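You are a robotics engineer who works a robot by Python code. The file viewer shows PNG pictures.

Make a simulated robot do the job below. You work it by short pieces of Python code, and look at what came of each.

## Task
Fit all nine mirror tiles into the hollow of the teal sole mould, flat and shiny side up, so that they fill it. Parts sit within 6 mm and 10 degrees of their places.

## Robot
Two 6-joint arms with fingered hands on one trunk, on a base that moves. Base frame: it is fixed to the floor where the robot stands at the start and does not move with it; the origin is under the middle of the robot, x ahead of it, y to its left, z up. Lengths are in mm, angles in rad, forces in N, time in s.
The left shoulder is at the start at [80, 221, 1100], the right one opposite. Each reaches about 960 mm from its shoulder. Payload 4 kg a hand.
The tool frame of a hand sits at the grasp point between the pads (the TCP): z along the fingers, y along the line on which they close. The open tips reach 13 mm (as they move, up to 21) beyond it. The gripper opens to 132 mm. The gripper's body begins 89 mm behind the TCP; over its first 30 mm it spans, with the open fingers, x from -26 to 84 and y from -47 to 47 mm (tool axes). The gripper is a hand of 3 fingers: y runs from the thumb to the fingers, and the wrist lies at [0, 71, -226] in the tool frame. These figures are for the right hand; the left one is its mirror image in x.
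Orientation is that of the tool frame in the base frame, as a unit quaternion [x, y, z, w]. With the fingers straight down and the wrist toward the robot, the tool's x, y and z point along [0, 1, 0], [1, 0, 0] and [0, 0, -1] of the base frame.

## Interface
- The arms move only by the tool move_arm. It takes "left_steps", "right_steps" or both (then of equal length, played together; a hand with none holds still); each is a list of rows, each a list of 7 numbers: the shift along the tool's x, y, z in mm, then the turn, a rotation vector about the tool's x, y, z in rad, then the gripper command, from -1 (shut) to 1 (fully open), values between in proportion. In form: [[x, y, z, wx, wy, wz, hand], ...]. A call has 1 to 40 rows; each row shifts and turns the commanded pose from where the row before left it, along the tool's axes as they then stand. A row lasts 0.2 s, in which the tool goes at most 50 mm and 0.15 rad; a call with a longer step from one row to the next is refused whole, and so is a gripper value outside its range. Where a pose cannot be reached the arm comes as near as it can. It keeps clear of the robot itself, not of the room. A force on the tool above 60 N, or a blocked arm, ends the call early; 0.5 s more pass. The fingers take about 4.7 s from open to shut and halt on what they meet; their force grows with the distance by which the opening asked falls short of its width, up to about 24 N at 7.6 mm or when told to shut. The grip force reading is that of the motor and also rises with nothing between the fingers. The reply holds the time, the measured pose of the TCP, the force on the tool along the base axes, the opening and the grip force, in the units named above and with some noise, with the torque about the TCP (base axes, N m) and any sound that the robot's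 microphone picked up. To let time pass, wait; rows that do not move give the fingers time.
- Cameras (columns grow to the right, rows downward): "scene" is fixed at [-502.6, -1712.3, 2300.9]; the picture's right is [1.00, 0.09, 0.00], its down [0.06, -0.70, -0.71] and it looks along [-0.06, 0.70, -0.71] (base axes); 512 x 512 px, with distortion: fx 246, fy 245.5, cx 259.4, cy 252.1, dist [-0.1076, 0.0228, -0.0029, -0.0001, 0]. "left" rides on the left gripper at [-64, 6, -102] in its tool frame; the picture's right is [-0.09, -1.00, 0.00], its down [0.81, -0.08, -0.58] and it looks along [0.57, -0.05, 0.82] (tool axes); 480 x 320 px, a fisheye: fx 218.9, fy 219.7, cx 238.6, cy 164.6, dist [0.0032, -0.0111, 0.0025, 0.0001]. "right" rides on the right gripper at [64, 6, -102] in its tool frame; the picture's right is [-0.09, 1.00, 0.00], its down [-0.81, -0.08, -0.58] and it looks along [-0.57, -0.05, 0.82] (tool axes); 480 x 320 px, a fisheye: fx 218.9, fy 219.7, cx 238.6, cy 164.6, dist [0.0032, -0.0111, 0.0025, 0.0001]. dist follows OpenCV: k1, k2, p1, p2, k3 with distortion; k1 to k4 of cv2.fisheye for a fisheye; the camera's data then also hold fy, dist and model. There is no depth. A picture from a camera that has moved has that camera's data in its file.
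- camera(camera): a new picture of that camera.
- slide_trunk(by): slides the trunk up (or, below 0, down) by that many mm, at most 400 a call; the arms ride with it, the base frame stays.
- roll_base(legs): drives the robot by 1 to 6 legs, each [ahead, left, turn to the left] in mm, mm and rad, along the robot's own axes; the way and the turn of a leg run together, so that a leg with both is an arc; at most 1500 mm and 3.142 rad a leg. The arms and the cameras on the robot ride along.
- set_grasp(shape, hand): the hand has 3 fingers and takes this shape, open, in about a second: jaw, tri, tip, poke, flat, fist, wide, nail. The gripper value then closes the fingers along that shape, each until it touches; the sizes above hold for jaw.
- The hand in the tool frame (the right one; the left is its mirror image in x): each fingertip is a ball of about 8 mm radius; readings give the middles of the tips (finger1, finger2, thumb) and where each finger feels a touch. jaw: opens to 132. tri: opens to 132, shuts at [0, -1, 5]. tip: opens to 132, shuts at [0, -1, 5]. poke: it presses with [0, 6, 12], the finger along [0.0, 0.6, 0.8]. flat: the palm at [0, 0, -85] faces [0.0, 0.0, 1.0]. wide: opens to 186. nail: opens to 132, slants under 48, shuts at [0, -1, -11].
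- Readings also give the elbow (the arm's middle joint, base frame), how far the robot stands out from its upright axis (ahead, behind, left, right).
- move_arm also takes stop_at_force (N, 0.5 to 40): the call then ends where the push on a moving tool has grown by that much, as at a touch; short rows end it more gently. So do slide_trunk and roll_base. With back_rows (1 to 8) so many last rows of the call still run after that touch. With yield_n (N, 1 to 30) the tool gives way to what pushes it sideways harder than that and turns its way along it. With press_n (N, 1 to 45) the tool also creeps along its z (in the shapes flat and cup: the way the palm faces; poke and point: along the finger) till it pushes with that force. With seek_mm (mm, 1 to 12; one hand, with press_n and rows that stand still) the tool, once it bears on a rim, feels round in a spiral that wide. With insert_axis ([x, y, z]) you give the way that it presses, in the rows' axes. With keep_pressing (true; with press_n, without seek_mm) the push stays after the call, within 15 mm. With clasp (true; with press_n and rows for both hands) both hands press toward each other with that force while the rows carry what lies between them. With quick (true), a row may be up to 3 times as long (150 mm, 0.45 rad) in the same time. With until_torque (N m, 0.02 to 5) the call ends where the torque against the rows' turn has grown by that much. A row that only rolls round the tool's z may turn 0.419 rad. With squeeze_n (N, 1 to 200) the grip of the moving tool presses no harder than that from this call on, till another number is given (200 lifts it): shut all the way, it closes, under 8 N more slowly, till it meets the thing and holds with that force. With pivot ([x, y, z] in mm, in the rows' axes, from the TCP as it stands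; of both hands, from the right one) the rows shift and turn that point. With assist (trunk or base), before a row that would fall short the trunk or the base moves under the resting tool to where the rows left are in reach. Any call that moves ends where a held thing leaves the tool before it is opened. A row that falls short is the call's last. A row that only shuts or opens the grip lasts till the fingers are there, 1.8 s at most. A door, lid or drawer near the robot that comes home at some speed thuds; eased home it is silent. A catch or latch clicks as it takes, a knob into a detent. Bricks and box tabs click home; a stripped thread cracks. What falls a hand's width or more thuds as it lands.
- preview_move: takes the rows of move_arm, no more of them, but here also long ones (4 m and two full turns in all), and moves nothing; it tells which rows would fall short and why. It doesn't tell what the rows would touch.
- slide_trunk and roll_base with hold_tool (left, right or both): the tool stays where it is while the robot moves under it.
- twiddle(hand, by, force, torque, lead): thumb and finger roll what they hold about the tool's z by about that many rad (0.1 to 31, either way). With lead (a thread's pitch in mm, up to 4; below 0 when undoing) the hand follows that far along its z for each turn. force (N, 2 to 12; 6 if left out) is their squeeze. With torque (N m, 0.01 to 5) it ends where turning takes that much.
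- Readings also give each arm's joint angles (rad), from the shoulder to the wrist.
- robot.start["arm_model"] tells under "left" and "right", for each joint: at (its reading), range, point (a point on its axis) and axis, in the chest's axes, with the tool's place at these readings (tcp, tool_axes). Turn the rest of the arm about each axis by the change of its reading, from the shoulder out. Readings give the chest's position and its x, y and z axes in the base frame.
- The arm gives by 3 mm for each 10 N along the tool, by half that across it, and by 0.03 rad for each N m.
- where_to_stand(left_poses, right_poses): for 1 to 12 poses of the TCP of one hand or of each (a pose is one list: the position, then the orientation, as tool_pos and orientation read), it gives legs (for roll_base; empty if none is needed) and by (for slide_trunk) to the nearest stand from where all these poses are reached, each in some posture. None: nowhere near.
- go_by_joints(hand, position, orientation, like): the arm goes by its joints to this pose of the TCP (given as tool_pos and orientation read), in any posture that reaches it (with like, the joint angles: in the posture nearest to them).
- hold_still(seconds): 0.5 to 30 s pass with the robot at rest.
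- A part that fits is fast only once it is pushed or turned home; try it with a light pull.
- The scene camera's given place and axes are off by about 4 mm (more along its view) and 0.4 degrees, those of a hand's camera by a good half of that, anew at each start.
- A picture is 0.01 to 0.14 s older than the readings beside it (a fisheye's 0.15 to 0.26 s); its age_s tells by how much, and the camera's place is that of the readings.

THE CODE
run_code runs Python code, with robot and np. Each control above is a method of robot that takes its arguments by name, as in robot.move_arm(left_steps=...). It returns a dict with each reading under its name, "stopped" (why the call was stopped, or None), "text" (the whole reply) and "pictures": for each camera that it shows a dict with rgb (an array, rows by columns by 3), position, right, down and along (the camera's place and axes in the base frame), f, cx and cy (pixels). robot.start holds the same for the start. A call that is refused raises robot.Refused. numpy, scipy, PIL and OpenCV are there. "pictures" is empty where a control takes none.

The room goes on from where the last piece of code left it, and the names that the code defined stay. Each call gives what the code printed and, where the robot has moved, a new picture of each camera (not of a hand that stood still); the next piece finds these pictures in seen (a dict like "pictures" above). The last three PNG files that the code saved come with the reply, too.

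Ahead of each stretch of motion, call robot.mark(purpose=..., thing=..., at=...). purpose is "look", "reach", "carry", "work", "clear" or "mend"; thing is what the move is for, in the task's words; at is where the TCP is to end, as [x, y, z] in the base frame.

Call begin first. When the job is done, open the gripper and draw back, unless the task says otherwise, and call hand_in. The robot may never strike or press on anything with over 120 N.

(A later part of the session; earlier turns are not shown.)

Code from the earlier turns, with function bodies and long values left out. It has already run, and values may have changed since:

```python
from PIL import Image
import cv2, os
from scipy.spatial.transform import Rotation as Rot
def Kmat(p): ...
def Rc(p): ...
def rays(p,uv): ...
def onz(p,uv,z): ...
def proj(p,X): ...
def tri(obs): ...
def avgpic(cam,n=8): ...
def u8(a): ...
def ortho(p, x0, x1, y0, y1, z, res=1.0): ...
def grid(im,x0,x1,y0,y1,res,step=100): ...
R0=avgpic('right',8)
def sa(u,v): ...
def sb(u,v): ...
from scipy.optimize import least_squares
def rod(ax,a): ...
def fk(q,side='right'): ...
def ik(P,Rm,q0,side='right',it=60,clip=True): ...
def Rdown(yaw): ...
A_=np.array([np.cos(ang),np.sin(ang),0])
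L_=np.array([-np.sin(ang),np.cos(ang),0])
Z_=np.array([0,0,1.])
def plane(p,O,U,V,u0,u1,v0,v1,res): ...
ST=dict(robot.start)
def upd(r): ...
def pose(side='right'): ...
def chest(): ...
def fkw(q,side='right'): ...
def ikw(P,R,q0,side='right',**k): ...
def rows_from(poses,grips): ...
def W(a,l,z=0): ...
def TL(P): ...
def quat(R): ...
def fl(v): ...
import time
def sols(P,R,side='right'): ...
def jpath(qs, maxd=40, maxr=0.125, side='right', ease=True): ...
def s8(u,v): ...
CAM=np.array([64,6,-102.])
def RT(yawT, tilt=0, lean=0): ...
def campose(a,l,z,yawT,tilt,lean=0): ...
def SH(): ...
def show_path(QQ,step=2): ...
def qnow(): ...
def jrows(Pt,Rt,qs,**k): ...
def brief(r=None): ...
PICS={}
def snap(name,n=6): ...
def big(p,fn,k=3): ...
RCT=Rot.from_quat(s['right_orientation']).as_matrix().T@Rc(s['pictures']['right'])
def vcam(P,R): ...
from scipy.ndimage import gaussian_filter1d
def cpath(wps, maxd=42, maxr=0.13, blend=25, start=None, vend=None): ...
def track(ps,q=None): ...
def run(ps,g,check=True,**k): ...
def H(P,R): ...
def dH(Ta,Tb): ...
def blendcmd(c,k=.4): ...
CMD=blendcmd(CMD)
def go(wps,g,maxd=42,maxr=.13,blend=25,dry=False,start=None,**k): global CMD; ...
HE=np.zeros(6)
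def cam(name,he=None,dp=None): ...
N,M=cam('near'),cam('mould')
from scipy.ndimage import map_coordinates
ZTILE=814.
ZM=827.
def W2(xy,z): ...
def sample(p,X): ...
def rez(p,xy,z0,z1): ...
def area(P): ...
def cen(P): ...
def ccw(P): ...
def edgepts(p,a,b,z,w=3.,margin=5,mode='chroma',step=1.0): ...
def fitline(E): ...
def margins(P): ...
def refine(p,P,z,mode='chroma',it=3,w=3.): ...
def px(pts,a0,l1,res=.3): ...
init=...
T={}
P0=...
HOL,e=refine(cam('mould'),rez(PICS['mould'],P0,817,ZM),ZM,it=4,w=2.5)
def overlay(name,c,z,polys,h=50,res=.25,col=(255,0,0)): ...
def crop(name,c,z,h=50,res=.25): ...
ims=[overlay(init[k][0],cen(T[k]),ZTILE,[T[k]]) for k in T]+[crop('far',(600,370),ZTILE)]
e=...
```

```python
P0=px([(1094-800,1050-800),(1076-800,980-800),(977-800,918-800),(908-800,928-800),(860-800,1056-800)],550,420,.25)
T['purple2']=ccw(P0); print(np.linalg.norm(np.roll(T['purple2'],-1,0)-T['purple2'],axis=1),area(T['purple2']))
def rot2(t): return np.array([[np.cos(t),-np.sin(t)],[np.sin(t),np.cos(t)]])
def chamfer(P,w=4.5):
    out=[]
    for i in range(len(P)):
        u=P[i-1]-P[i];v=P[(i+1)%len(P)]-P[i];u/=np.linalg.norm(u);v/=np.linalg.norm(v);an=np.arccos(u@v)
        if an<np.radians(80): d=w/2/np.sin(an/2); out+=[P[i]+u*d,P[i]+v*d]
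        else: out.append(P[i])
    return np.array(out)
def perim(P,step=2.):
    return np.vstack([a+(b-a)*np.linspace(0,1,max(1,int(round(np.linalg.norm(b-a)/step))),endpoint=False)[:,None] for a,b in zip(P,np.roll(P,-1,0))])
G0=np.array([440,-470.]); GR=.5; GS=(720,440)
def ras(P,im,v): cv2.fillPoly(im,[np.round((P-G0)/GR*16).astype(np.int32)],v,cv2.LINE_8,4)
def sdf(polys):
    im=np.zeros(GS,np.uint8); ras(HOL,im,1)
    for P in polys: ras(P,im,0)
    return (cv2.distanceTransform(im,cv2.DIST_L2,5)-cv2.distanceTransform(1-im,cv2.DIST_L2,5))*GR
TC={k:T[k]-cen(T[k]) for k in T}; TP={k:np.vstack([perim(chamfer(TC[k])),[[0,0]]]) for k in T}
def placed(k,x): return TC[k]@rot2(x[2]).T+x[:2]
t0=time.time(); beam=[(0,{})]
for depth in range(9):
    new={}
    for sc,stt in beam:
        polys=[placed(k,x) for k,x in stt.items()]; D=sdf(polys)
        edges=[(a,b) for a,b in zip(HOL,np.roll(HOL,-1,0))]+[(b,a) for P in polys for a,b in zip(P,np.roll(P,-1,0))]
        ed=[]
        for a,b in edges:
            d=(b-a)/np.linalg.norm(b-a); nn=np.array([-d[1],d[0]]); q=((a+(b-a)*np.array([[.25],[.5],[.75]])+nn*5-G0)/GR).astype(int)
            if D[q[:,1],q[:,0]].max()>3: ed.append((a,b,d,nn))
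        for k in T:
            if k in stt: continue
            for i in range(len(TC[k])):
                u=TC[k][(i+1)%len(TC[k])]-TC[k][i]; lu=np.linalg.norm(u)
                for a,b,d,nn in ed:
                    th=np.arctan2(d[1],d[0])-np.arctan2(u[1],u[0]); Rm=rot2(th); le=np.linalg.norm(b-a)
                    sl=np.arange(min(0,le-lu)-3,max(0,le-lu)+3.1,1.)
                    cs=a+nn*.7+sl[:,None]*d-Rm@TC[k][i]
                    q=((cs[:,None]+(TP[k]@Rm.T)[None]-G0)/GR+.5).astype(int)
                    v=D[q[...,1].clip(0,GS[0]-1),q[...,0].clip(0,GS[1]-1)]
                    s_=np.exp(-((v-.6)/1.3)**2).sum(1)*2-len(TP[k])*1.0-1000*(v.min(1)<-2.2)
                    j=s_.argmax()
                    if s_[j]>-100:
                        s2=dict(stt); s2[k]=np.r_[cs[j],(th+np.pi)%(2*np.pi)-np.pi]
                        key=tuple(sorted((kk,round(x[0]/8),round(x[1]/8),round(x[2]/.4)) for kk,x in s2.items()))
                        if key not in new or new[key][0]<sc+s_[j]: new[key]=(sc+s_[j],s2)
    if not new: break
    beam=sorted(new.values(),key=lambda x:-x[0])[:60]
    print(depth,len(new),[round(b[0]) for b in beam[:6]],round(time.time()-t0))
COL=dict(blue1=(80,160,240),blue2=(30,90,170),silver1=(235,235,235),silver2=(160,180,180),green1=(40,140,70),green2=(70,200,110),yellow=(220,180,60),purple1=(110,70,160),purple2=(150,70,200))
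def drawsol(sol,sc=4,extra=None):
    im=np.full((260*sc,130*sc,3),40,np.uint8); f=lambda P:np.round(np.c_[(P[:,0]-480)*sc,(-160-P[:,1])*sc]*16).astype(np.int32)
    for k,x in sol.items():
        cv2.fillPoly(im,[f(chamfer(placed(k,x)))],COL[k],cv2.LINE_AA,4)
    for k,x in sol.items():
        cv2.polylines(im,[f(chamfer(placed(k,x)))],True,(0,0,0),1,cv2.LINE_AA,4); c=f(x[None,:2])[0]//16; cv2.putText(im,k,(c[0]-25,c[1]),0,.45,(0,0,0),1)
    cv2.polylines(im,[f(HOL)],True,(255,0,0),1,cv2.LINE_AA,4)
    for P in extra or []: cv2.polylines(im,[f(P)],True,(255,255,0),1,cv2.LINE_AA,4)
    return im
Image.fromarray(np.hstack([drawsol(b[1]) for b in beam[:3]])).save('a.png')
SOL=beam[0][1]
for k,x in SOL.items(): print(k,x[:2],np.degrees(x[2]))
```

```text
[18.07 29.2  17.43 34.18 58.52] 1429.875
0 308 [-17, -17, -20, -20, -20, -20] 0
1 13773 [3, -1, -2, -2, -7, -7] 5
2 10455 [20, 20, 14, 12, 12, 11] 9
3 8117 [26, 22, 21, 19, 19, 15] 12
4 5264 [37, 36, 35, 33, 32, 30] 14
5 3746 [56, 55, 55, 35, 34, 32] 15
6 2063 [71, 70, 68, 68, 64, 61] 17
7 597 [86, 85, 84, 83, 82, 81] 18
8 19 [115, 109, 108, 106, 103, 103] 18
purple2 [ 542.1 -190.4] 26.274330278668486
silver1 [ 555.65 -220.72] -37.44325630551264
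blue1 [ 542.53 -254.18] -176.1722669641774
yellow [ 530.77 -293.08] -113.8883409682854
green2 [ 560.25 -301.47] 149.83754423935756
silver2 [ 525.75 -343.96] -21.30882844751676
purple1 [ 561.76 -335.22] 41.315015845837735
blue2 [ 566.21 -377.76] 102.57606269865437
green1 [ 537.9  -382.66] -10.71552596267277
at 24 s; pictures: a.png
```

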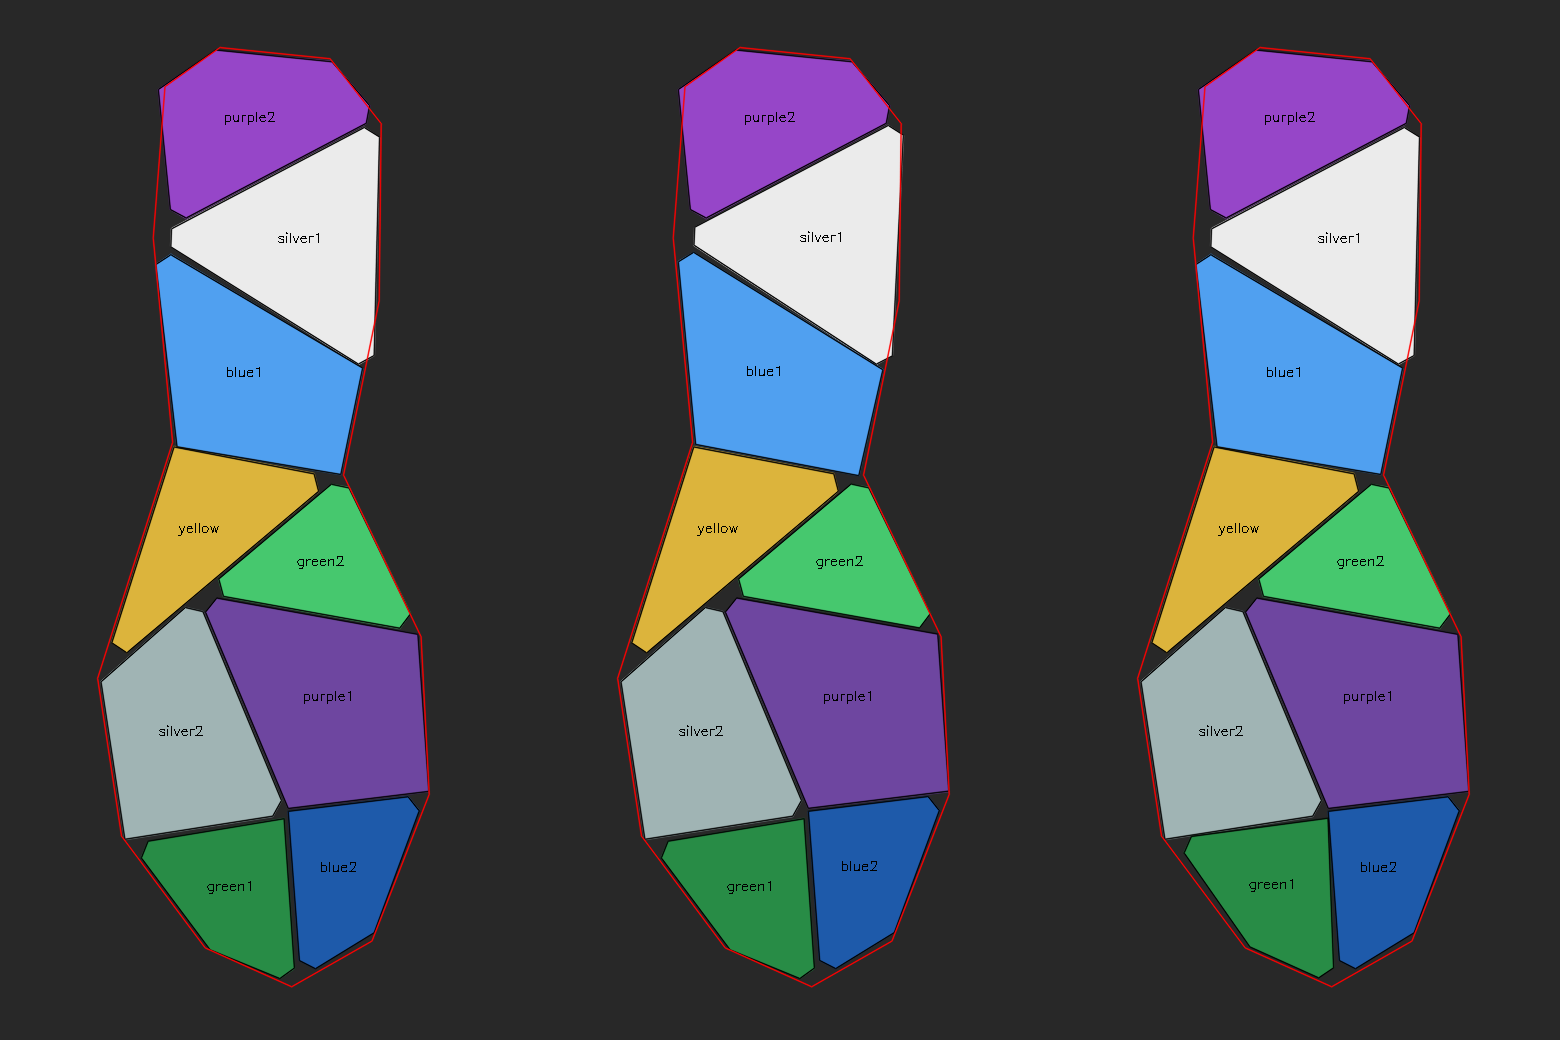

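```python
def pdist(P,X):
    # signed distance of points X to convex ccw polygon P, and nearest points
    X=np.atleast_2d(X); a=P[None]; d=(np.roll(P,-1,0)-P)[None]; v=X[:,None]-a
    t=np.clip((v*d).sum(-1)/(d*d).sum(-1),0,1); n_=a+t[...,None]*d; D=np.linalg.norm(X[:,None]-n_,axis=-1); j=D.argmin(1)
    ins=((d[...,0]*v[...,1]-d[...,1]*v[...,0])>0).all(1)
    return D.min(1)*np.where(ins,-1,1),n_[np.arange(len(X)),j]
def grasp(P,yaw,lat=0,r=8.,verbose=True):
    C=chamfer(P); y=np.array([np.cos(np.radians(yaw)),np.sin(np.radians(yaw))]); x=np.array([-y[1],y[0]]); c=cen(P)+lat*x
    ss=np.arange(70,-30,-.05); out=[];angs=[];balls=[];cons=[]
    for ox,sg in((11.8,1),(-11.8,1),(0,-1)):
        X=c+ox*x+sg*ss[:,None]*y; D,Np=pdist(C,X); j=np.argmax(D<=r); out.append(sg*ss[j]); nn=(X[j]-Np[j])/r
        angs.append(np.degrees(np.arctan2(nn@x,sg*nn@y))); balls.append(X[j]); cons.append(np.linalg.norm(C-Np[j],axis=1).min())
    f=(out[0]+out[1])/2; tcp=c+y*((f+out[2])/2+.5); wd=f-out[2]-17
    if verbose: print('tcp',tcp,'yaw',round(yaw,1),'width',round(wd,1),'finger diff',round(out[0]-out[1],1),'angles',np.array(angs).round(),'to corner',np.array(cons).round(1))
    return tcp,wd,np.array(balls),out[0]-out[1]
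def normals(P): d=np.roll(P,-1,0)-P; return np.degrees(np.arctan2(-d[:,0],d[:,1]))
def gv(w): return float(np.clip(w/66-1,-1,1))
print(normals(T['blue2']))
X,e=tri([(cam('near'),sb(1340,385)),(R0,sb(1245,165))]); print('hook',TL(X),X[2],e)
yaw=normals(T['blue2'])[2]; tcp,wd,balls,_=grasp(T['blue2'],yaw,1.0)
P=W(*tcp,858); R=RT(yaw)
go([(P,R)],1,dry=True); print(sols(W(*tcp,822),R))
```

```text
[-122.85   -5.63   81.71 -161.07]
hook [609.5   20.27] 927.9423502610716 [1.6, 1.6]
tcp [737.81 -10.77] yaw 81.7 width 25.7 finger diff 0.0 angles [ 0.  0. 25.] to corner [ 8.5  5.3 12.6]
tcp [ 587. -304.] 886 elb [405. -18.] 1027 wr [ 660. -237.] 1101 [1.27 0.04 0.   1.86 2.43 1.61 0.66]
tcp [ 606. -267.] 883 elb [397.  -7.] 1026 wr [ 671. -200.] 1100 [1.18 0.   0.   1.9  2.42 1.66 0.76]
tcp [ 643. -194.] 876 elb [385.   7.] 1024 wr [ 694. -126.] 1097 [ 0.97 -0.04  0.    1.94  2.41  1.75  0.99]
tcp [ 681. -121.] 869 elb [384.  12.] 1024 wr [715. -52.] 1093 [ 0.76 -0.05  0.    1.93  2.4   1.84  1.22]
tcp [719. -47.] 862 elb [399.  16.] 1025 wr [737.  22.] 1087 [ 0.55 -0.01  0.    1.87  2.4   1.92  1.47]
tcp [738. -11.] 858 elb [411.  21.] 1027 wr [748.  59.] 1084 [0.45 0.02 0.   1.83 2.41 1.95 1.58]
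tcp [738. -11.] 858 elb [411.  21.] 1027 wr [748.  59.] 1084 [0.45 0.02 0.   1.83 2.41 1.95 1.58]
ikerr 0.019224197529336802 rows 10 every row is in reach
[array([0.45, 0.01, 0.  , 1.73, 2.43, 1.87, 1.66]), array([ 0.45,  0.01,  0.  ,  1.73, -0.71, -1.87, -1.48])]
at 24 s; pictures: scene
```

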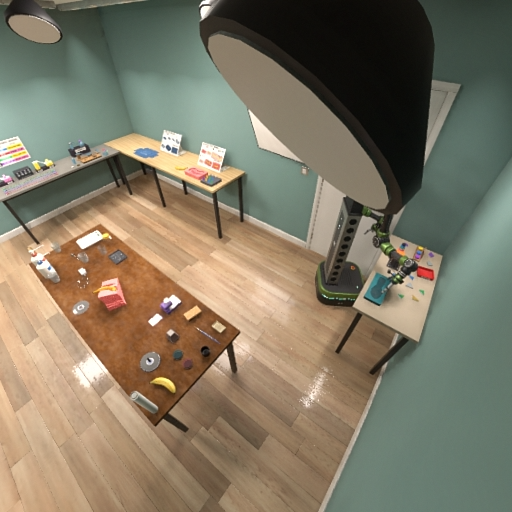

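```python
robot.mark(purpose='reach',thing='small blue mirror tile',at=fl(W(*tcp,823)))
upd(robot.set_grasp(shape='jaw',hand='right'))
go([(P,R)],gv(44),maxd=26); p=snap('blue2_h'); big(p,'a.png'); print(ST['right_fingertips'])
def tipsW(): P,R=pose(); X=P+np.array(ST['right_fingertips'])@R.T; return np.c_[TL(X),X[:,2]]
print(tipsW())
Image.fromarray(np.hstack([overlay('blue2_h',cen(T[k]),ZTILE,[T[k]]) for k in ('blue2','silver1','green1')])).save('b.png')
```

```text
t 28.5 stop None tcp [736.47  -8.43] 858.5 yaw 81.5 z [0. 0.] F [-0.5, -0.3, 0.1] open 44.5 grip 0.1 q [0.45 0.02 0.   1.84 2.41 1.95 1.59]
  dev (array([-1.34,  2.34,  0.5 ]), array([-0.  , -0.  , -3.77]))
[[12.1, 30.4, 4.3], [-11.3, 29.8, 5.6], [-0.1, -31.2, 4.0]]
[[729.    23.43 854.2 ]
 [752.05  19.37 852.9 ]
 [731.96 -39.3  854.5 ]]
at 28 s; pictures: scene, right, a.png, b.png
```

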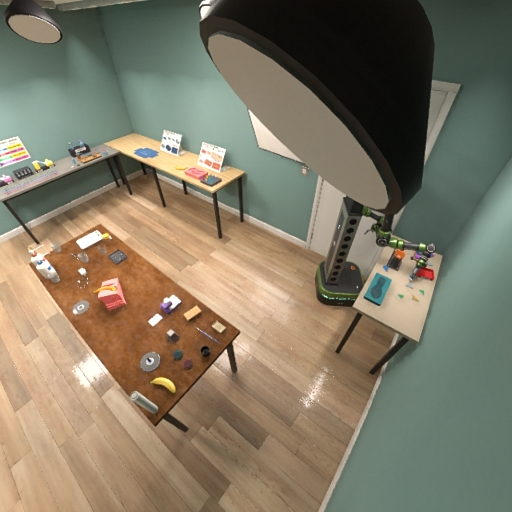

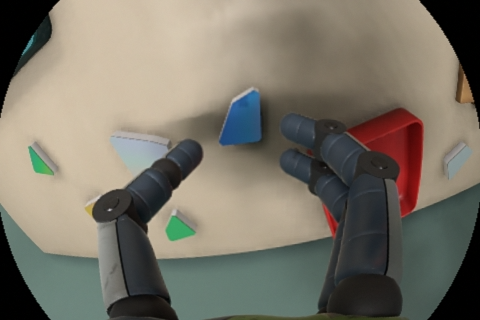

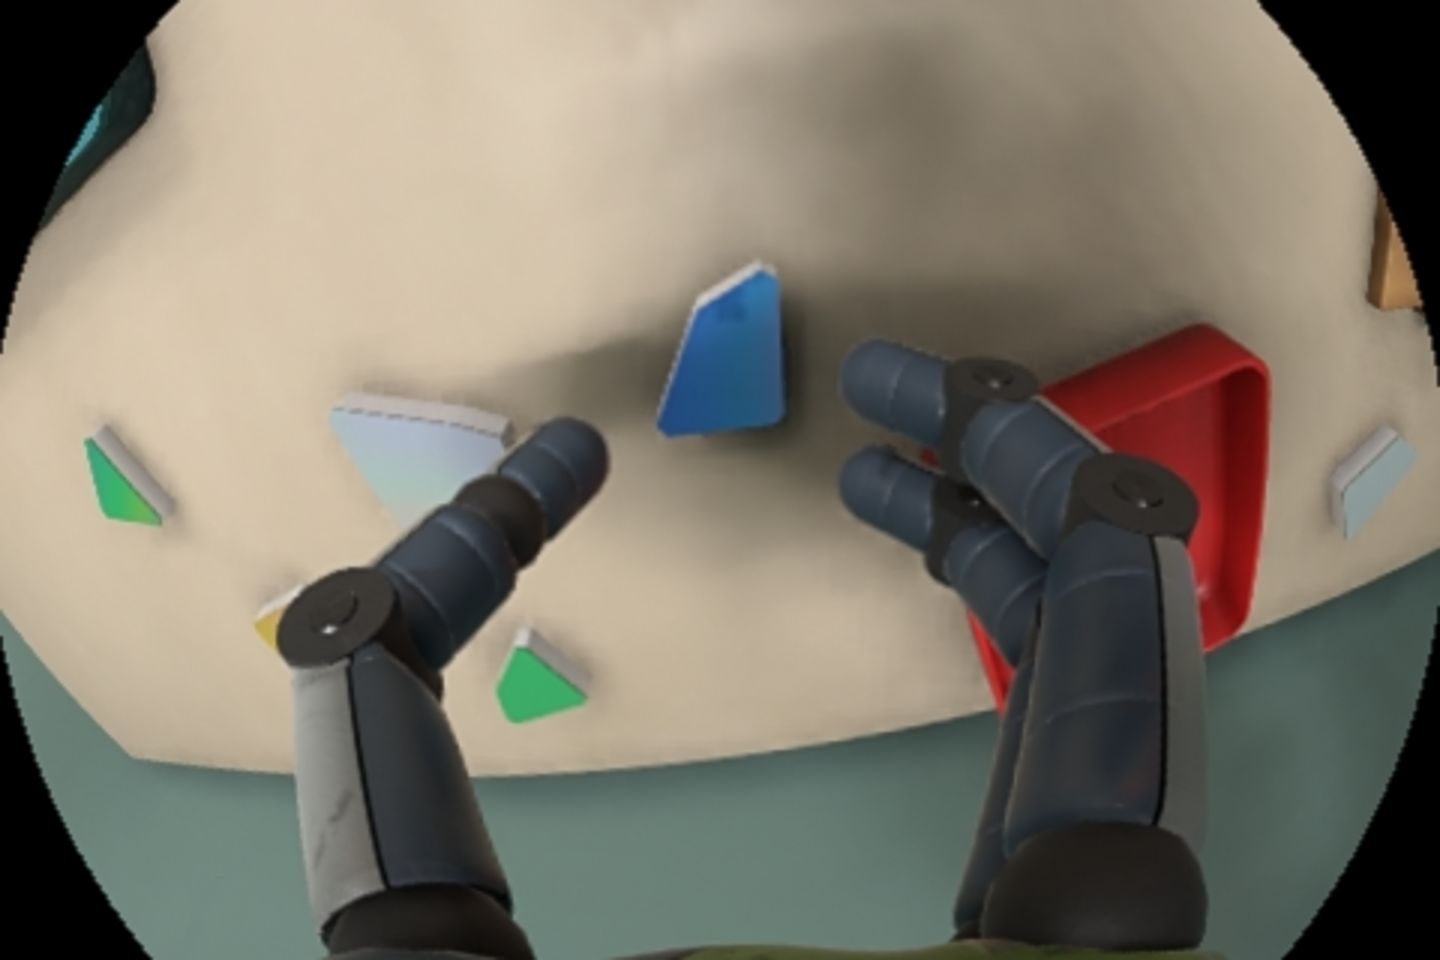

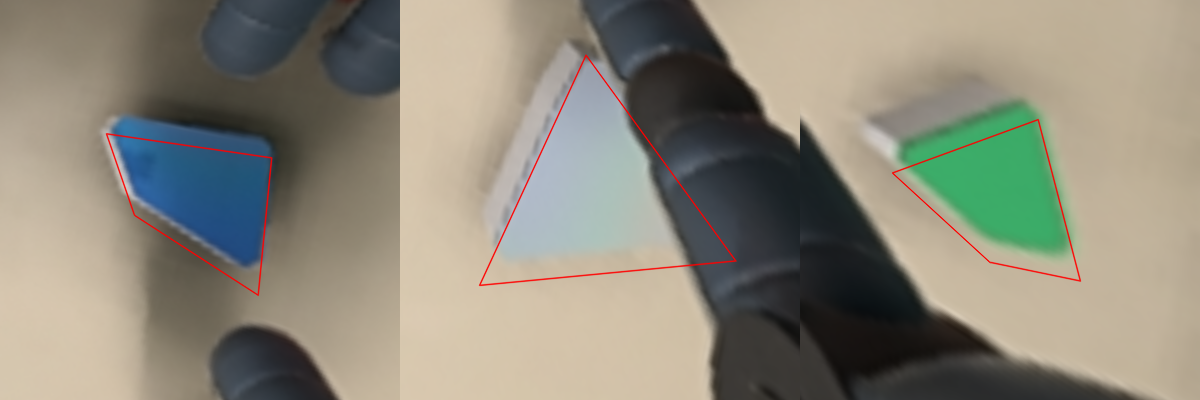

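```python
def toolcam(name,he=None):
    he=HE if he is None else he; q=dict(PICS[name]); M=Rot.from_rotvec(he[3:]/1000).as_matrix()@RCT
    q.update(position=CAM+he[:3],right=M[:,0],down=M[:,1],along=M[:,2]); return q
def sil(p,c,r,ph):
    d=np.array(c)-p['position']; D=np.linalg.norm(d); d=d/D; u=p['right']-d*(p['right']@d); u/=np.linalg.norm(u); v=np.cross(d,u)
    t=np.tan(np.arcsin(np.asarray(r)/D))*D
    return np.array(c)+(t*np.cos(ph))[...,None]*u+(t*np.sin(ph))[...,None]*v
def showtips(names,he=None,rr=(8,8,8)):
    rows_=[]
    for nm in names:
        p=toolcam(nm,he); row=[]
        for c,r_ in zip(p['tips'],rr):
            uv=proj(p,c)[0]; u0,v0=int(uv[0])-25,int(uv[1])-25
            im=cv2.resize(u8(p['rgb'][v0:v0+50,u0:u0+50]),None,fx=8,fy=8,interpolation=cv2.INTER_CUBIC)
            q=(proj(p,sil(p,c,r_,np.linspace(0,6.28,60)))-[u0,v0]+.5)*8-.5
            cv2.polylines(im,[np.round(q*16).astype(np.int32)],True,(255,0,0),1,cv2.LINE_AA,4); row.append(im)
        rows_.append(np.hstack(row))
    return np.vstack(rows_)
Image.fromarray(showtips(['near','blue2_h'])).save('a.png')
for nm in PICS:
    p=PICS[nm]; Pt,Rt=p['tool']; d=p['position']-(Pt+Rt@CAM); print(nm,TL(d),d[2],Rot.from_matrix(Rc(p)@(Rt@RCT).T).as_rotvec()*1000)
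print(dH(H(*pose()),H(*fkw(qnow())[:2]))); print(ST['text'])
```

```text
far [3.27 1.61] -0.913771537231014 [-2.35  4.82 -0.71]
near [-0.02  0.42] -2.0734457214000486 [-0.92  3.94 -1.22]
mould [-1.54  0.08] 0.0419906699846706 [ 2.22  0.46 -0.33]
blue2_h [ 1.67 -0.61] -0.10000000000002274 [1.41 1.52 0.05]
(array([-0.23, -0.08, -1.45]), array([ 1.51,  4.17, -0.17]))
t: 28.5
left_tool_pos: [482.6, 246.3, 661.9]
left_orientation: [0.919, 0.391, -0.045, 0.012]
left_force: [-0.1, -0.5, -0.7]
left_ft_torque: [0.01, -0.01, -0.02]
left_opening: 132.0
left_grip_force: 0.1
left_shape: jaw
left_fingertips: [[-11.6, 74.4, 4.6], [11.8, 74.4, 5.0], [-0.4, -75.3, 4.5]]
left_joint angles: [-0.218, -0.297, 0.0, 1.541, -0.302, -1.894, -0.586]
left_elbow: [246.3, 277.3, 1030.7]
right_tool_pos: [619.4, -398.5, 858.5]
right_orientation: [0.347, 0.938, 0.0, 0.0]
right_force: [-0.5, -0.3, 0.1]
right_ft_torque: [-0.02, 0.01, 0.0]
right_opening: 44.5
right_grip_force: 0.1
right_shape: jaw
right_fingertips: [[12.1, 30.4, 4.3], [-11.3, 29.8, 5.6], [-0.1, -31.2, 4.0]]
right_joint angles: [0.447, 0.016, 0.0, 1.838, 2.407, 1.953, 1.587]
right_elbow: [355.9, -200.4, 1025.5]
right joints allow a turn about the tool's z of: [0.0, -1.222]
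trunk travel left (down, up): [-653.0, 187.0]
robot x, y, heading: [237.9, 38.7, -0.001]
stands out: [491.0, 290.0, 306.0, 501.0]
chest position: [240.0, 40.1, 1400.3]
chest axes: [[1.0, 0.0035, -0.0011], [-0.0035, 1.0, 0.0004], [0.0011, -0.0004, 1.0]]
at 28 s; pictures: a.png
```

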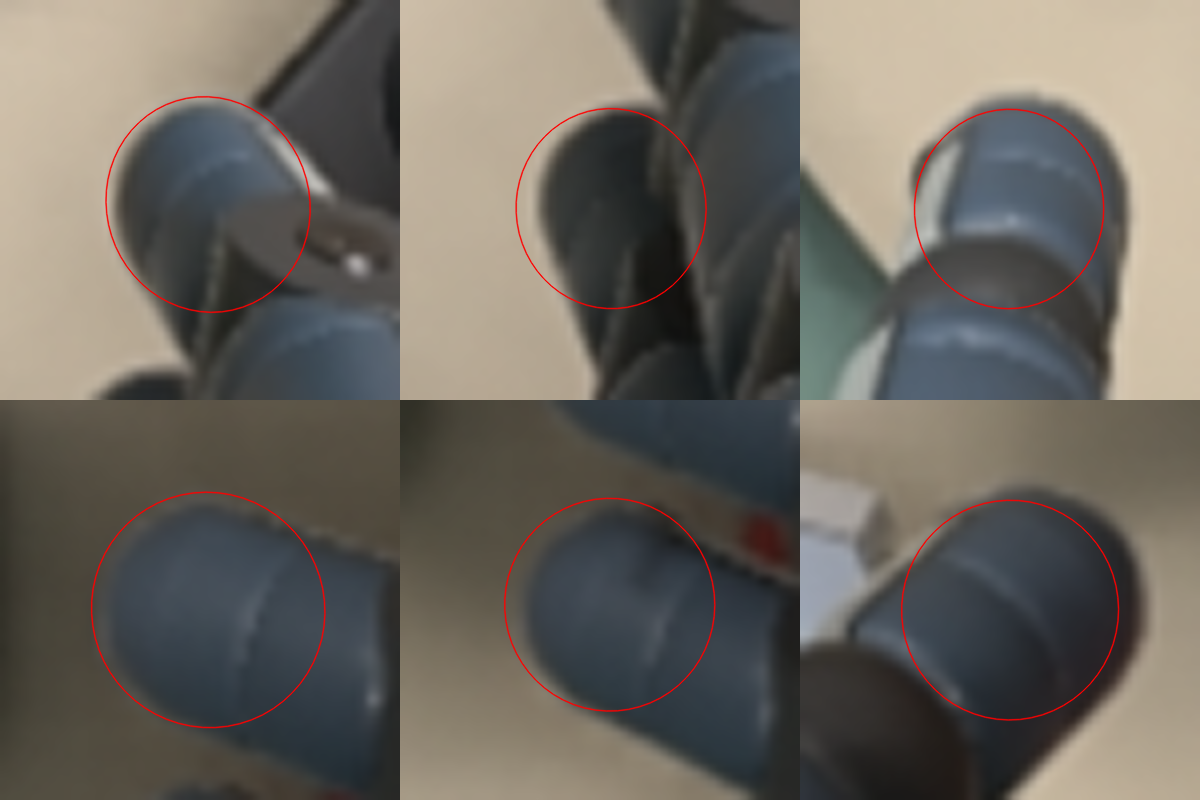

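```python
def fmask(p,grow=3):
    tp=np.array(p['tips']); m=np.zeros((320,480),np.uint8); cv2.circle(m,(239,163),230,1,-1); m[:3]=0; m[-3:]=0
    mod={2:([(375,480),(365,530),(330,650),(400,900)],[(565,460),(497,520),(350,635),(390,900)],[48,52,85,95]),
         0:([(1095,372),(1125,415),(1175,535),(1120,850)],[(885,385),(990,410),(1130,520),(1110,850)],[48,58,85,115]),
         1:([(1072,470),(1095,510),(1110,620),(1050,900)],[(880,487),(975,535),(1070,630),(1060,900)],[44,54,80,90])}
    for i,(a,b,w) in mod.items():
        t=(74.5-abs(tp[i,1]))/(74.5-30.5); Q=(np.array(a)*(1-t)+np.array(b)*t)/3
        for j in range(3):
            for u in np.linspace(0,1,15):
                c=Q[j]*(1-u)+Q[j+1]*u; cv2.circle(m,(int(c[0]),int(c[1])),int((w[j]*(1-u)+w[j+1]*u)/3+grow),0,-1)
    return m
def visible(p,X):
    if 'mask' not in p: p['mask']=fmask(p)
    uv=proj(p,X).round().astype(int); return p['mask'][uv[:,1].clip(0,319),uv[:,0].clip(0,479)]>0
def collect(p,P,z,mode='chroma',w=3.,minc=12,only=None):
    mg=margins(P); n=len(P); out=[]
    for i in range(n):
        if only is not None and i not in only: continue
        E,vn=edgepts(p,P[i],P[(i+1)%n],z,w,(mg[i],mg[(i+1)%n]),mode,1.5)
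        ok=visible(p,W2(E,z))&(vn>minc)
        out+=[(i,*e) for e in E[ok]]
    return np.array(out).reshape(-1,3)
def edist(P,idx,E):
    a=P[idx]; d=P[(idx+1)%len(P)]-a; d=d/np.linalg.norm(d,axis=1)[:,None]; return (E[:,0]-a[:,0])*d[:,1]-(E[:,1]-a[:,1])*d[:,0]
def move2(P,x,c=None): c=cen(P) if c is None else c; return (P-c)@rot2(np.radians(x[2])).T*(1+(x[3] if len(x)>3 else 0))+c+x[:2]
def fitpose(p,P,z,mode='chroma',ws=(6,4,2.5,2.5),scale=False,only=None,minc=12):
    x=np.zeros(4 if scale else 3)
    for w in ws:
        O=collect(p,move2(P,x),z,mode,w,minc,only); idx=O[:,0].astype(int)
        r=least_squares(lambda x:np.r_[edist(move2(P,x),idx,O[:,1:]),.01*x[:3]],x,loss='soft_l1',f_scale=.3); x=r.x
    return move2(P,x),x,O,float(np.median(np.abs(r.fun)))
OBS={}
def addobs(name,k,mode='chroma',shift=(0,0),only=None,ws=(6,4,3,3)):
    p=cam(name); P,z=(HOL,ZM) if k=='hol' else (T[k],ZTILE)
    Q,x,O,e=fitpose(p,P+np.array(shift),z,mode,ws=ws,scale=True,only=only)
    ok=np.abs(edist(Q,O[:,0].astype(int),O[:,1:]))<1.2; O=O[ok]
    OBS[name,k]=(O[:,0].astype(int),proj(p,W2(O[:,1:],z))); print(name,k,x,len(O),round(e,2)); return Q
# silver1 with its kink
P=T['silver1']; i=int(np.argmax(P[:,1])); a,b=P[i],P[(i+1)%3]; d=(b-a)/np.linalg.norm(b-a); nn=np.array([d[1],-d[0]])
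T['silver1'],e=refine(cam('near'),np.array([a-1.5*nn,a+d*19+.5*nn,b,P[(i+2)%3]]),ZTILE,'rgb',w=2.); print(T['silver1'],normals(T['silver1']),e)
for k,(v,_) in init.items():
    if k!='silver1': addobs(v,k)
addobs('mould','hol')
ims=[]
for nm,k,sh_ in [('mould','blue1',(0,0)),('mould','green2',(0,0)),('mould','blue2',(0,0)),('blue2_h','blue2',(0,4.5)),('blue2_h','green1',(-1,5)),('blue2_h','green2',(-2,6))]:
    Q=addobs(nm,k,shift=sh_); ims.append(overlay(nm,cen(Q),ZTILE,[Q]))
Image.fromarray(np.vstack([np.hstack(ims[:3]),np.hstack(ims[3:])])).save('a.png')
TIPOBS=[]
def addtip(nm,i,a0,a1):
    p=toolcam(nm,np.array([0,-1.3,0,0,0,0.])); ph=np.radians(np.arange(a0,a1,8.)); rr=np.arange(5.5,10.6,.1)
    X=sil(p,p['tips'][i],rr[None]+0*ph[:,None],ph[:,None]+0*rr[None]); C=sample(p,X.reshape(-1,3)).reshape(len(ph),len(rr),3)[...,0]
    k=gaussian_filter1d(C,4,axis=1,order=1,mode='nearest').argmax(1); TIPOBS.append((nm,i,proj(p,X[np.arange(len(ph)),k])))
for a in [('near',0,170,285),('near',1,175,270),('near',2,245,355),('blue2_h',0,125,270),('blue2_h',1,125,255),('blue2_h',2,240,385)]: addtip(*a)
ZPRI={}
def bundle(verbose=True):
    global HE,ZTILE,ZM,HOL
    names=sorted({n for n,k in OBS}); keys=sorted({k for n,k in OBS}); polys={k:(HOL if k=='hol' else T[k]) for k in keys}
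    x0=np.r_[HE,ZTILE,ZM,7.7,8.5,np.concatenate([PICS[n].get('dp',np.zeros(6)) for n in names]),np.concatenate([polys[k].ravel() for k in keys])]
    idc=dict(PICS['far'],position=np.zeros(3),right=[1,0,0],down=[0,1,0],along=[0,0,1]); D={o:rays(idc,v[1]) for o,v in OBS.items()}
    def unpack(x):
        j=10+6*len(names); pl={}
        for k in keys: m=polys[k].size; pl[k]=x[j:j+m].reshape(-1,2); j+=m
        return {n:x[10+6*i:16+6*i] for i,n in enumerate(names)},pl
    def f(x,rep=False):
        dp,pl=unpack(x); r=[x[:3]/2.3,x[3:6]/4.2,(x[8:10]-8)/.7]; cams={}
        for k_,(i_,v_,s_) in ZPRI.items(): r.append([(x[i_]-v_)/s_])
        for n in names:
            r+=[dp[n][:3]/1.0,dp[n][3:]/2.5]; c=cam(n,x[:6],dp[n]); cams[n]=(c['position'],Rc(c))
        for k in keys: r.append((pl[k]-polys[k]).ravel()/30)
        for (n,k),(idx,uv) in OBS.items():
            o,M=cams[n]; d=D[n,k]@M.T; t=((x[7] if k=='hol' else x[6])-o[2])/d[:,2]
            e=edist(pl[k],idx,TL(o+d*t[:,None])); sg=t/219/np.sqrt(-d[:,2])*.6
            r.append(e/sg)
            if rep: print(n,k,'rms %.2f mean %.2f'%(e.std(),e.mean()),end='; ')
        for nm,i,uv in TIPOBS:
            p=toolcam(nm,x[:6]); d=rays(p,uv); e=np.linalg.norm(np.cross(d,np.array(p['tips'][i])-p['position']),axis=1)-x[9 if i==2 else 8]; r.append(e/1.6)
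            if rep: print('tip',nm,i,'%.2f'%e.mean(),end='; ')
        return np.concatenate(r)
    res=least_squares(f,x0,loss='soft_l1',f_scale=2.,max_nfev=12); x=res.x; dp,pl=unpack(x)
    HE=x[:6].copy(); ZTILE,ZM=x[6:8]
    for n in names: PICS[n]['dp']=dp[n].copy()
    for k in keys:
        if k=='hol': HOL=pl[k].copy()
        else: T[k]=pl[k].copy()
    sd=np.sqrt(np.diag(np.linalg.pinv(res.jac.T@res.jac)))
    print('HE',HE,'Z',x[6:10],'sd',sd[:10])
    if verbose:
        f(x,True); print()
        for n in names: print(n,TL(dp[n][:3]),dp[n][2:])
bundle()
```

```text
[[ 745.03  -71.48]
 [ 736.38  -82.05]
 [ 716.67 -126.29]
 [ 780.32 -120.17]] [140.69 155.99 -84.51  35.94] [np.float64(0.14), np.float64(0.21), np.float64(0.21), np.float64(0.24)]
near blue2 [ 0.    0.01  0.05 -0.  ] 61 0.01
near blue1 [ 0.01 -0.   -0.02  0.  ] 91 0.02
near green1 [-0.01  0.    0.    0.  ] 62 0.01
near yellow [ 0.   -0.    0.01  0.  ] 83 0.0
near green2 [ 0.   -0.   -0.02  0.  ] 67 0.01
far purple1 [ 0.   -0.    0.02 -0.  ] 97 0.09
far silver2 [ 0.01 -0.01  0.01 -0.  ] 87 0.09
mould hol [-0.   -0.01  0.   -0.  ] 297 0.09
mould blue1 [-0.14  0.27 -0.35 -0.01] 83 0.1
mould green2 [-0.86  1.22 -0.04 -0.01] 65 0.08
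mould blue2 [-1.28 -1.16 -0.37  0.  ] 61 0.11
blue2_h blue2 [ 0.25  0.19 -0.19  0.01] 61 0.01
blue2_h green1 [-0.04  0.44 -0.25 -0.01] 60 0.09
blue2_h green2 [ 2.55  1.37  0.36 -0.01] 66 0.1
HE [ 0.82 -1.35  0.1   0.45 -5.17 -1.86] Z [812.24 826.29   7.77   8.66] sd [ 0.53  0.5   0.83  1.92  2.61  2.81  1.31 15.37  0.37  0.4 ]
near blue2 rms 0.10 mean -0.12; near blue1 rms 0.10 mean 0.00; near green1 rms 0.09 mean -0.02; near yellow rms 0.05 mean 0.00; near green2 rms 0.09 mean -0.06; far purple1 rms 0.11 mean 0.00; far silver2 rms 0.11 mean -0.00; mould hol rms 0.10 mean -0.00; mould blue1 rms 0.13 mean -0.00; mould green2 rms 0.07 mean 0.00; mould blue2 rms 0.22 mean -0.01; blue2_h blue2 rms 0.06 mean 0.04; blue2_h green1 rms 0.10 mean 0.04; blue2_h green2 rms 0.19 mean 0.10; tip near 0 0.25; tip near 1 -0.31; tip near 2 0.20; tip blue2_h 0 0.08; tip blue2_h 1 -0.17; tip blue2_h 2 0.02; 
blue2_h [ 0.08 -0.97] [ 0.04 -0.7   1.4  -0.29]
far [-0.02 -0.01] [-0.01  0.01  0.02 -0.01]
mould [-0.07 -0.31] [-0.19  0.08 -1.21  0.39]
near [-0.06  1.38] [ 0.16  1.66 -1.11 -0.48]
at 28 s; pictures: a.png
```

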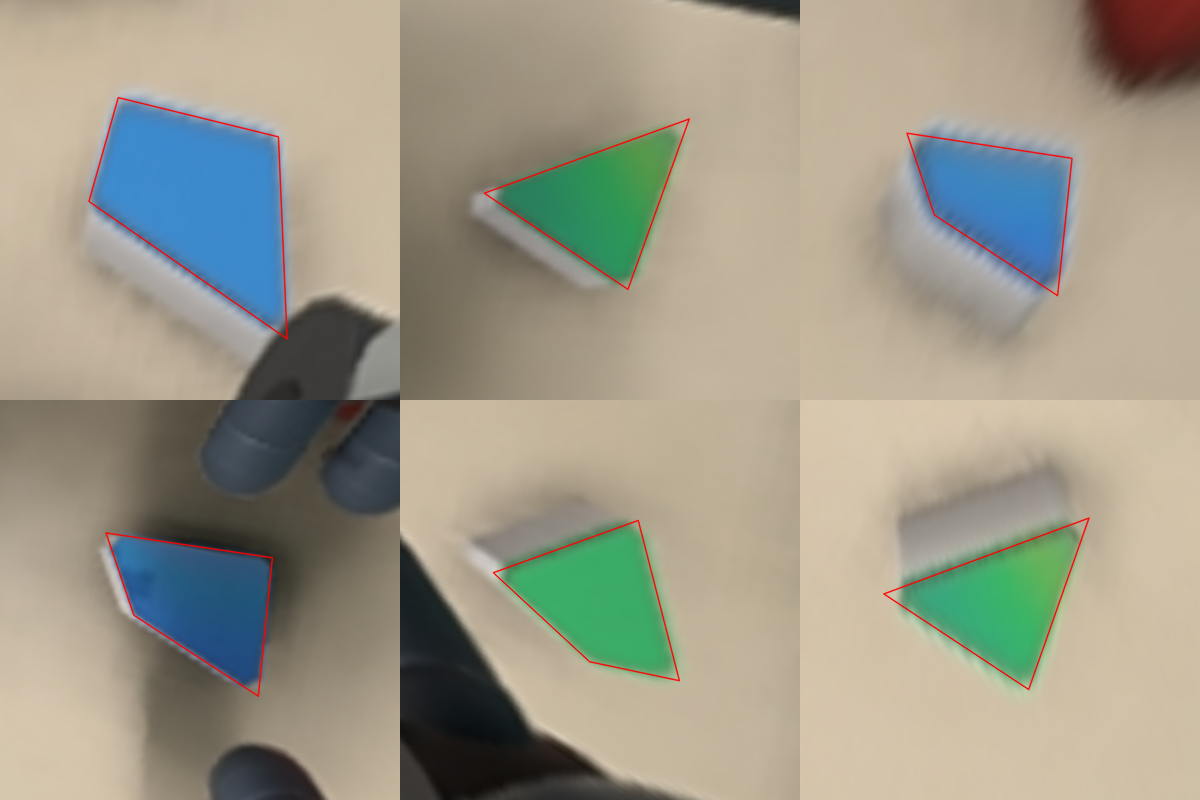

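```python
def campose_now(name):
    P,R=PICS[name]['tool']; dp=PICS[name].get('dp',np.zeros(6)); return P+dp[:3],Rot.from_rotvec(dp[3:]/1000).as_matrix()@R
def rel(ds,g,dyaw=None,**k):
    # small steps given in table axes (a,l,z)
    global CMD
    R=CMD[1]; P=CMD[0].copy(); ps=[(P,R)]
    for i,d in enumerate(ds):
        P=P+W(*d)
        if dyaw is not None: R=Rot.from_euler('z',dyaw[i],degrees=True).as_matrix()@R
        ps.append((P,R))
    r=run(ps,g,check=False,**k)
    CMD=pose() if (r['stopped'] or 'press_n' in k) else ps[-1]
    return r
def touches(): print({k:v for k,v in ST.items() if 'right' in k and ('touch' in k or 'feel' in k)},ST['right_fingertips'],ST['right_ft_torque'])
yaw=normals(T['blue2'])[2]; tcp,wd,balls,_=grasp(T['blue2'],yaw,1.5)
go([(W(*tcp,835),RT(yaw)),(W(*tcp,820),RT(yaw))],gv(44),maxd=14,blend=8,start=campose_now('blue2_h'))
r=rel([(0,0,-.8)]*11,gv(44),stop_at_force=2.0); print(r['text'])
p=snap('blue2_d'); big(p,'a.png'); print(tipsW())
```

```text
tcp [738.27  -8.33] yaw 81.4 width 25.9 finger diff 0.0 angles [-0. -0. 24.] to corner [ 8.7  6.2 13.7]
t 29.9 stop None tcp [741.71  -9.63] 820.7 yaw 81.5 z [0. 0.] F [0.5, -0.1, -0.7] open 44.5 grip 0.1 q [0.45 0.02 0.   1.72 2.43 1.87 1.67]
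  dev (array([ 3.44, -1.3 ,  0.7 ]), array([-0.,  0.,  2.]))
t 32.5 stop stopped in row 10 (right hand): the force on the tool changed by as much as was asked; the commanded pose now lies on the row's line, as far along as the tool got tcp [740.86  -9.22] 815.6 yaw 81.5 z [0. 0.] F [0.3, -1.2, -0.8] open 43.9 grip 0.2 q [0.45 0.01 0.   1.71 2.44 1.85 1.68]
t: 32.5
left_tool_pos: [482.8, 246.3, 661.8]
left_orientation: [0.919, 0.391, -0.045, 0.012]
left_force: [-0.3, -0.3, 0.7]
left_ft_torque: [-0.02, -0.04, 0.0]
left_opening: 132.0
left_grip_force: 0.0
left_shape: jaw
left_fingertips: [[-11.6, 74.4, 4.6], [11.8, 74.4, 5.0], [-0.4, -75.3, 4.5]]
left_joint angles: [-0.218, -0.295, 0.0, 1.541, -0.302, -1.894, -0.588]
left_elbow: [245.3, 277.7, 1032.7]
right_tool_pos: [622.7, -401.5, 815.6]
right_orientation: [0.347, 0.938, 0.0, 0.0]
right_force: [0.3, -1.2, -0.8]
right_ft_torque: [0.02, -0.01, -0.03]
right_opening: 43.9
right_grip_force: 0.2
right_shape: jaw
right_fingertips: [[12.1, 30.4, 4.3], [-11.3, 29.8, 5.6], [-0.1, -31.2, 4.0]]
right_joint angles: [0.449, 0.014, 0.0, 1.71, 2.436, 1.855, 1.676]
right_elbow: [356.5, -197.1, 1026.8]
right joints allow a turn about the tool's z of: [0.175, -1.222]
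trunk travel left (down, up): [-653.0, 187.0]
robot x, y, heading: [237.9, 38.7, -0.001]
stands out: [494.0, 290.0, 306.0, 503.0]
chest position: [240.1, 40.1, 1400.2]
chest axes: [[1.0, 0.0035, -0.0012], [-0.0035, 1.0, 0.0004], [0.0012, -0.0004, 1.0]]
stopped in row 10 (right hand): the force on the tool changed by as much as was asked; the commanded pose now lies on the row's line, as far along as the tool got
[[733.39  22.64 811.3 ]
 [756.44  18.58 810.  ]
 [736.35 -40.09 811.6 ]]
at 32 s; pictures: scene, right, a.png
```

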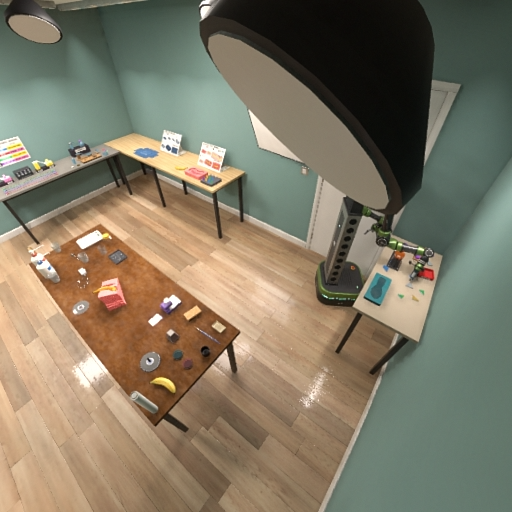

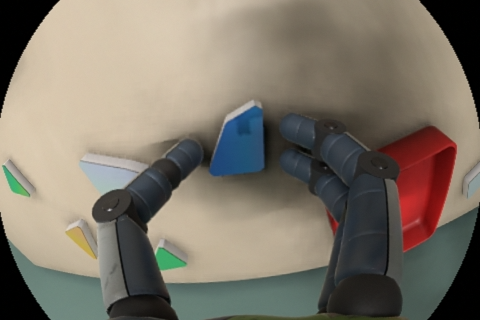

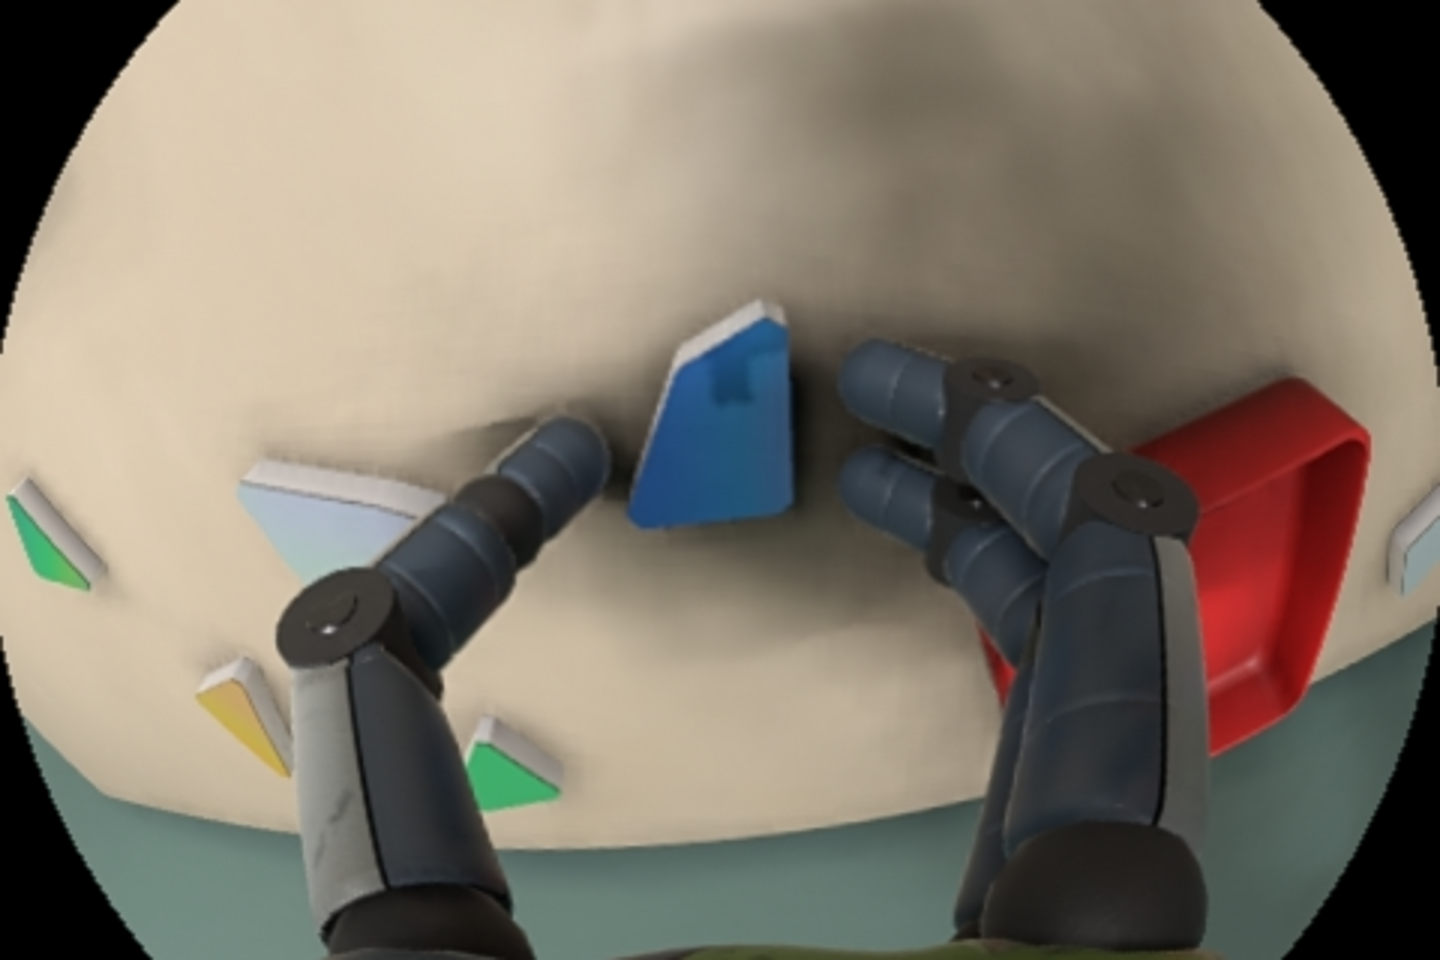

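```python
for k,sh_ in [('blue2',(0,0)),('green1',(0,0)),('yellow',(0,0))]: addobs('blue2_d',k,shift=sh_)
ZPRI['tile']=(6,812.3,.6); ZPRI['m']=(7,826,2)
bundle()
Pn,Rn=campose_now('blue2_d'); tcp,wd,balls,_=grasp(T['blue2'],yaw,1.0); d=tcp-TL(Pn); print(d)
rel([(d[0]*.5,d[1]*.5,.6),(d[0]*.5,d[1]*.5,0),(0,0,0),(0,0,0)],[gv(40),gv(35),-1,-1],squeeze_n=6); touches()
p=snap('blue2_g',3); big(p,'a.png'); print(tipsW())
```

```text
blue2_d blue2 [ 0.11 -1.02 -0.03  0.02] 65 0.01
blue2_d green1 [ 0.99 -2.19  0.03  0.02] 45 0.08
blue2_d yellow [ 0.93 -3.55 -0.22  0.04] 67 0.15
HE [ 0.66 -1.39  0.27 -0.23 -4.39 -1.69] Z [812.38 826.     7.78   8.74] sd [0.47 0.49 0.66 1.66 2.32 2.64 0.54 1.98 0.36 0.39]
near blue2 rms 0.11 mean -0.18; near blue1 rms 0.10 mean 0.00; near green1 rms 0.10 mean -0.05; near yellow rms 0.08 mean -0.10; near green2 rms 0.09 mean -0.05; far purple1 rms 0.11 mean 0.00; far silver2 rms 0.11 mean -0.00; mould hol rms 0.10 mean -0.00; mould blue1 rms 0.12 mean 0.00; mould green2 rms 0.07 mean -0.01; mould blue2 rms 0.21 mean -0.06; blue2_h blue2 rms 0.07 mean 0.01; blue2_h green1 rms 0.10 mean 0.00; blue2_h green2 rms 0.19 mean 0.09; blue2_d blue2 rms 0.05 mean 0.04; blue2_d green1 rms 0.17 mean 0.08; blue2_d yellow rms 0.20 mean 0.26; tip near 0 0.26; tip near 1 -0.27; tip near 2 0.24; tip blue2_h 0 0.07; tip blue2_h 1 -0.18; tip blue2_h 2 0.00; 
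blue2_d [0.39 0.44] [-0.77  0.22 -0.7   1.11]
blue2_h [-0.09 -1.39] [ 0.43 -0.31  1.72 -0.62]
far [0. 0.] [ 0.  0. -0.  0.]
mould [-0.12 -0.31] [-0.1  -0.05 -1.23  0.27]
near [-0.2   1.27] [ 0.16  0.9  -1.11 -0.92]
tcp [738.63  -8.93] yaw 81.4 width 26.1 finger diff 0.0 angles [-0. -0. 24.] to corner [ 9.3  5.7 13.2]
[-2.62 -0.15]
t 34.3 stop None tcp [738.08  -8.36] 815.5 yaw 81.5 z [0. 0.] F [-0.4, 0.6, 0.4] open 24.0 grip 5.9 q [0.45 0.01 0.   1.72 2.44 1.86 1.68]
{'right_touch': [[11.1, 12.3, 4.5], [-12.4, 14.2, 4.7], [-3.1, -13.2, 4.3]]} [[11.9, 20.7, 5.2], [-12.1, 20.8, 5.4], [0.3, -18.3, 3.7]] [-0.02, 0.02, -0.02]
[[729.37  13.87 810.3 ]
 [753.12  10.42 810.1 ]
 [735.08 -26.42 811.8 ]]
at 34 s; pictures: scene, right, a.png
```

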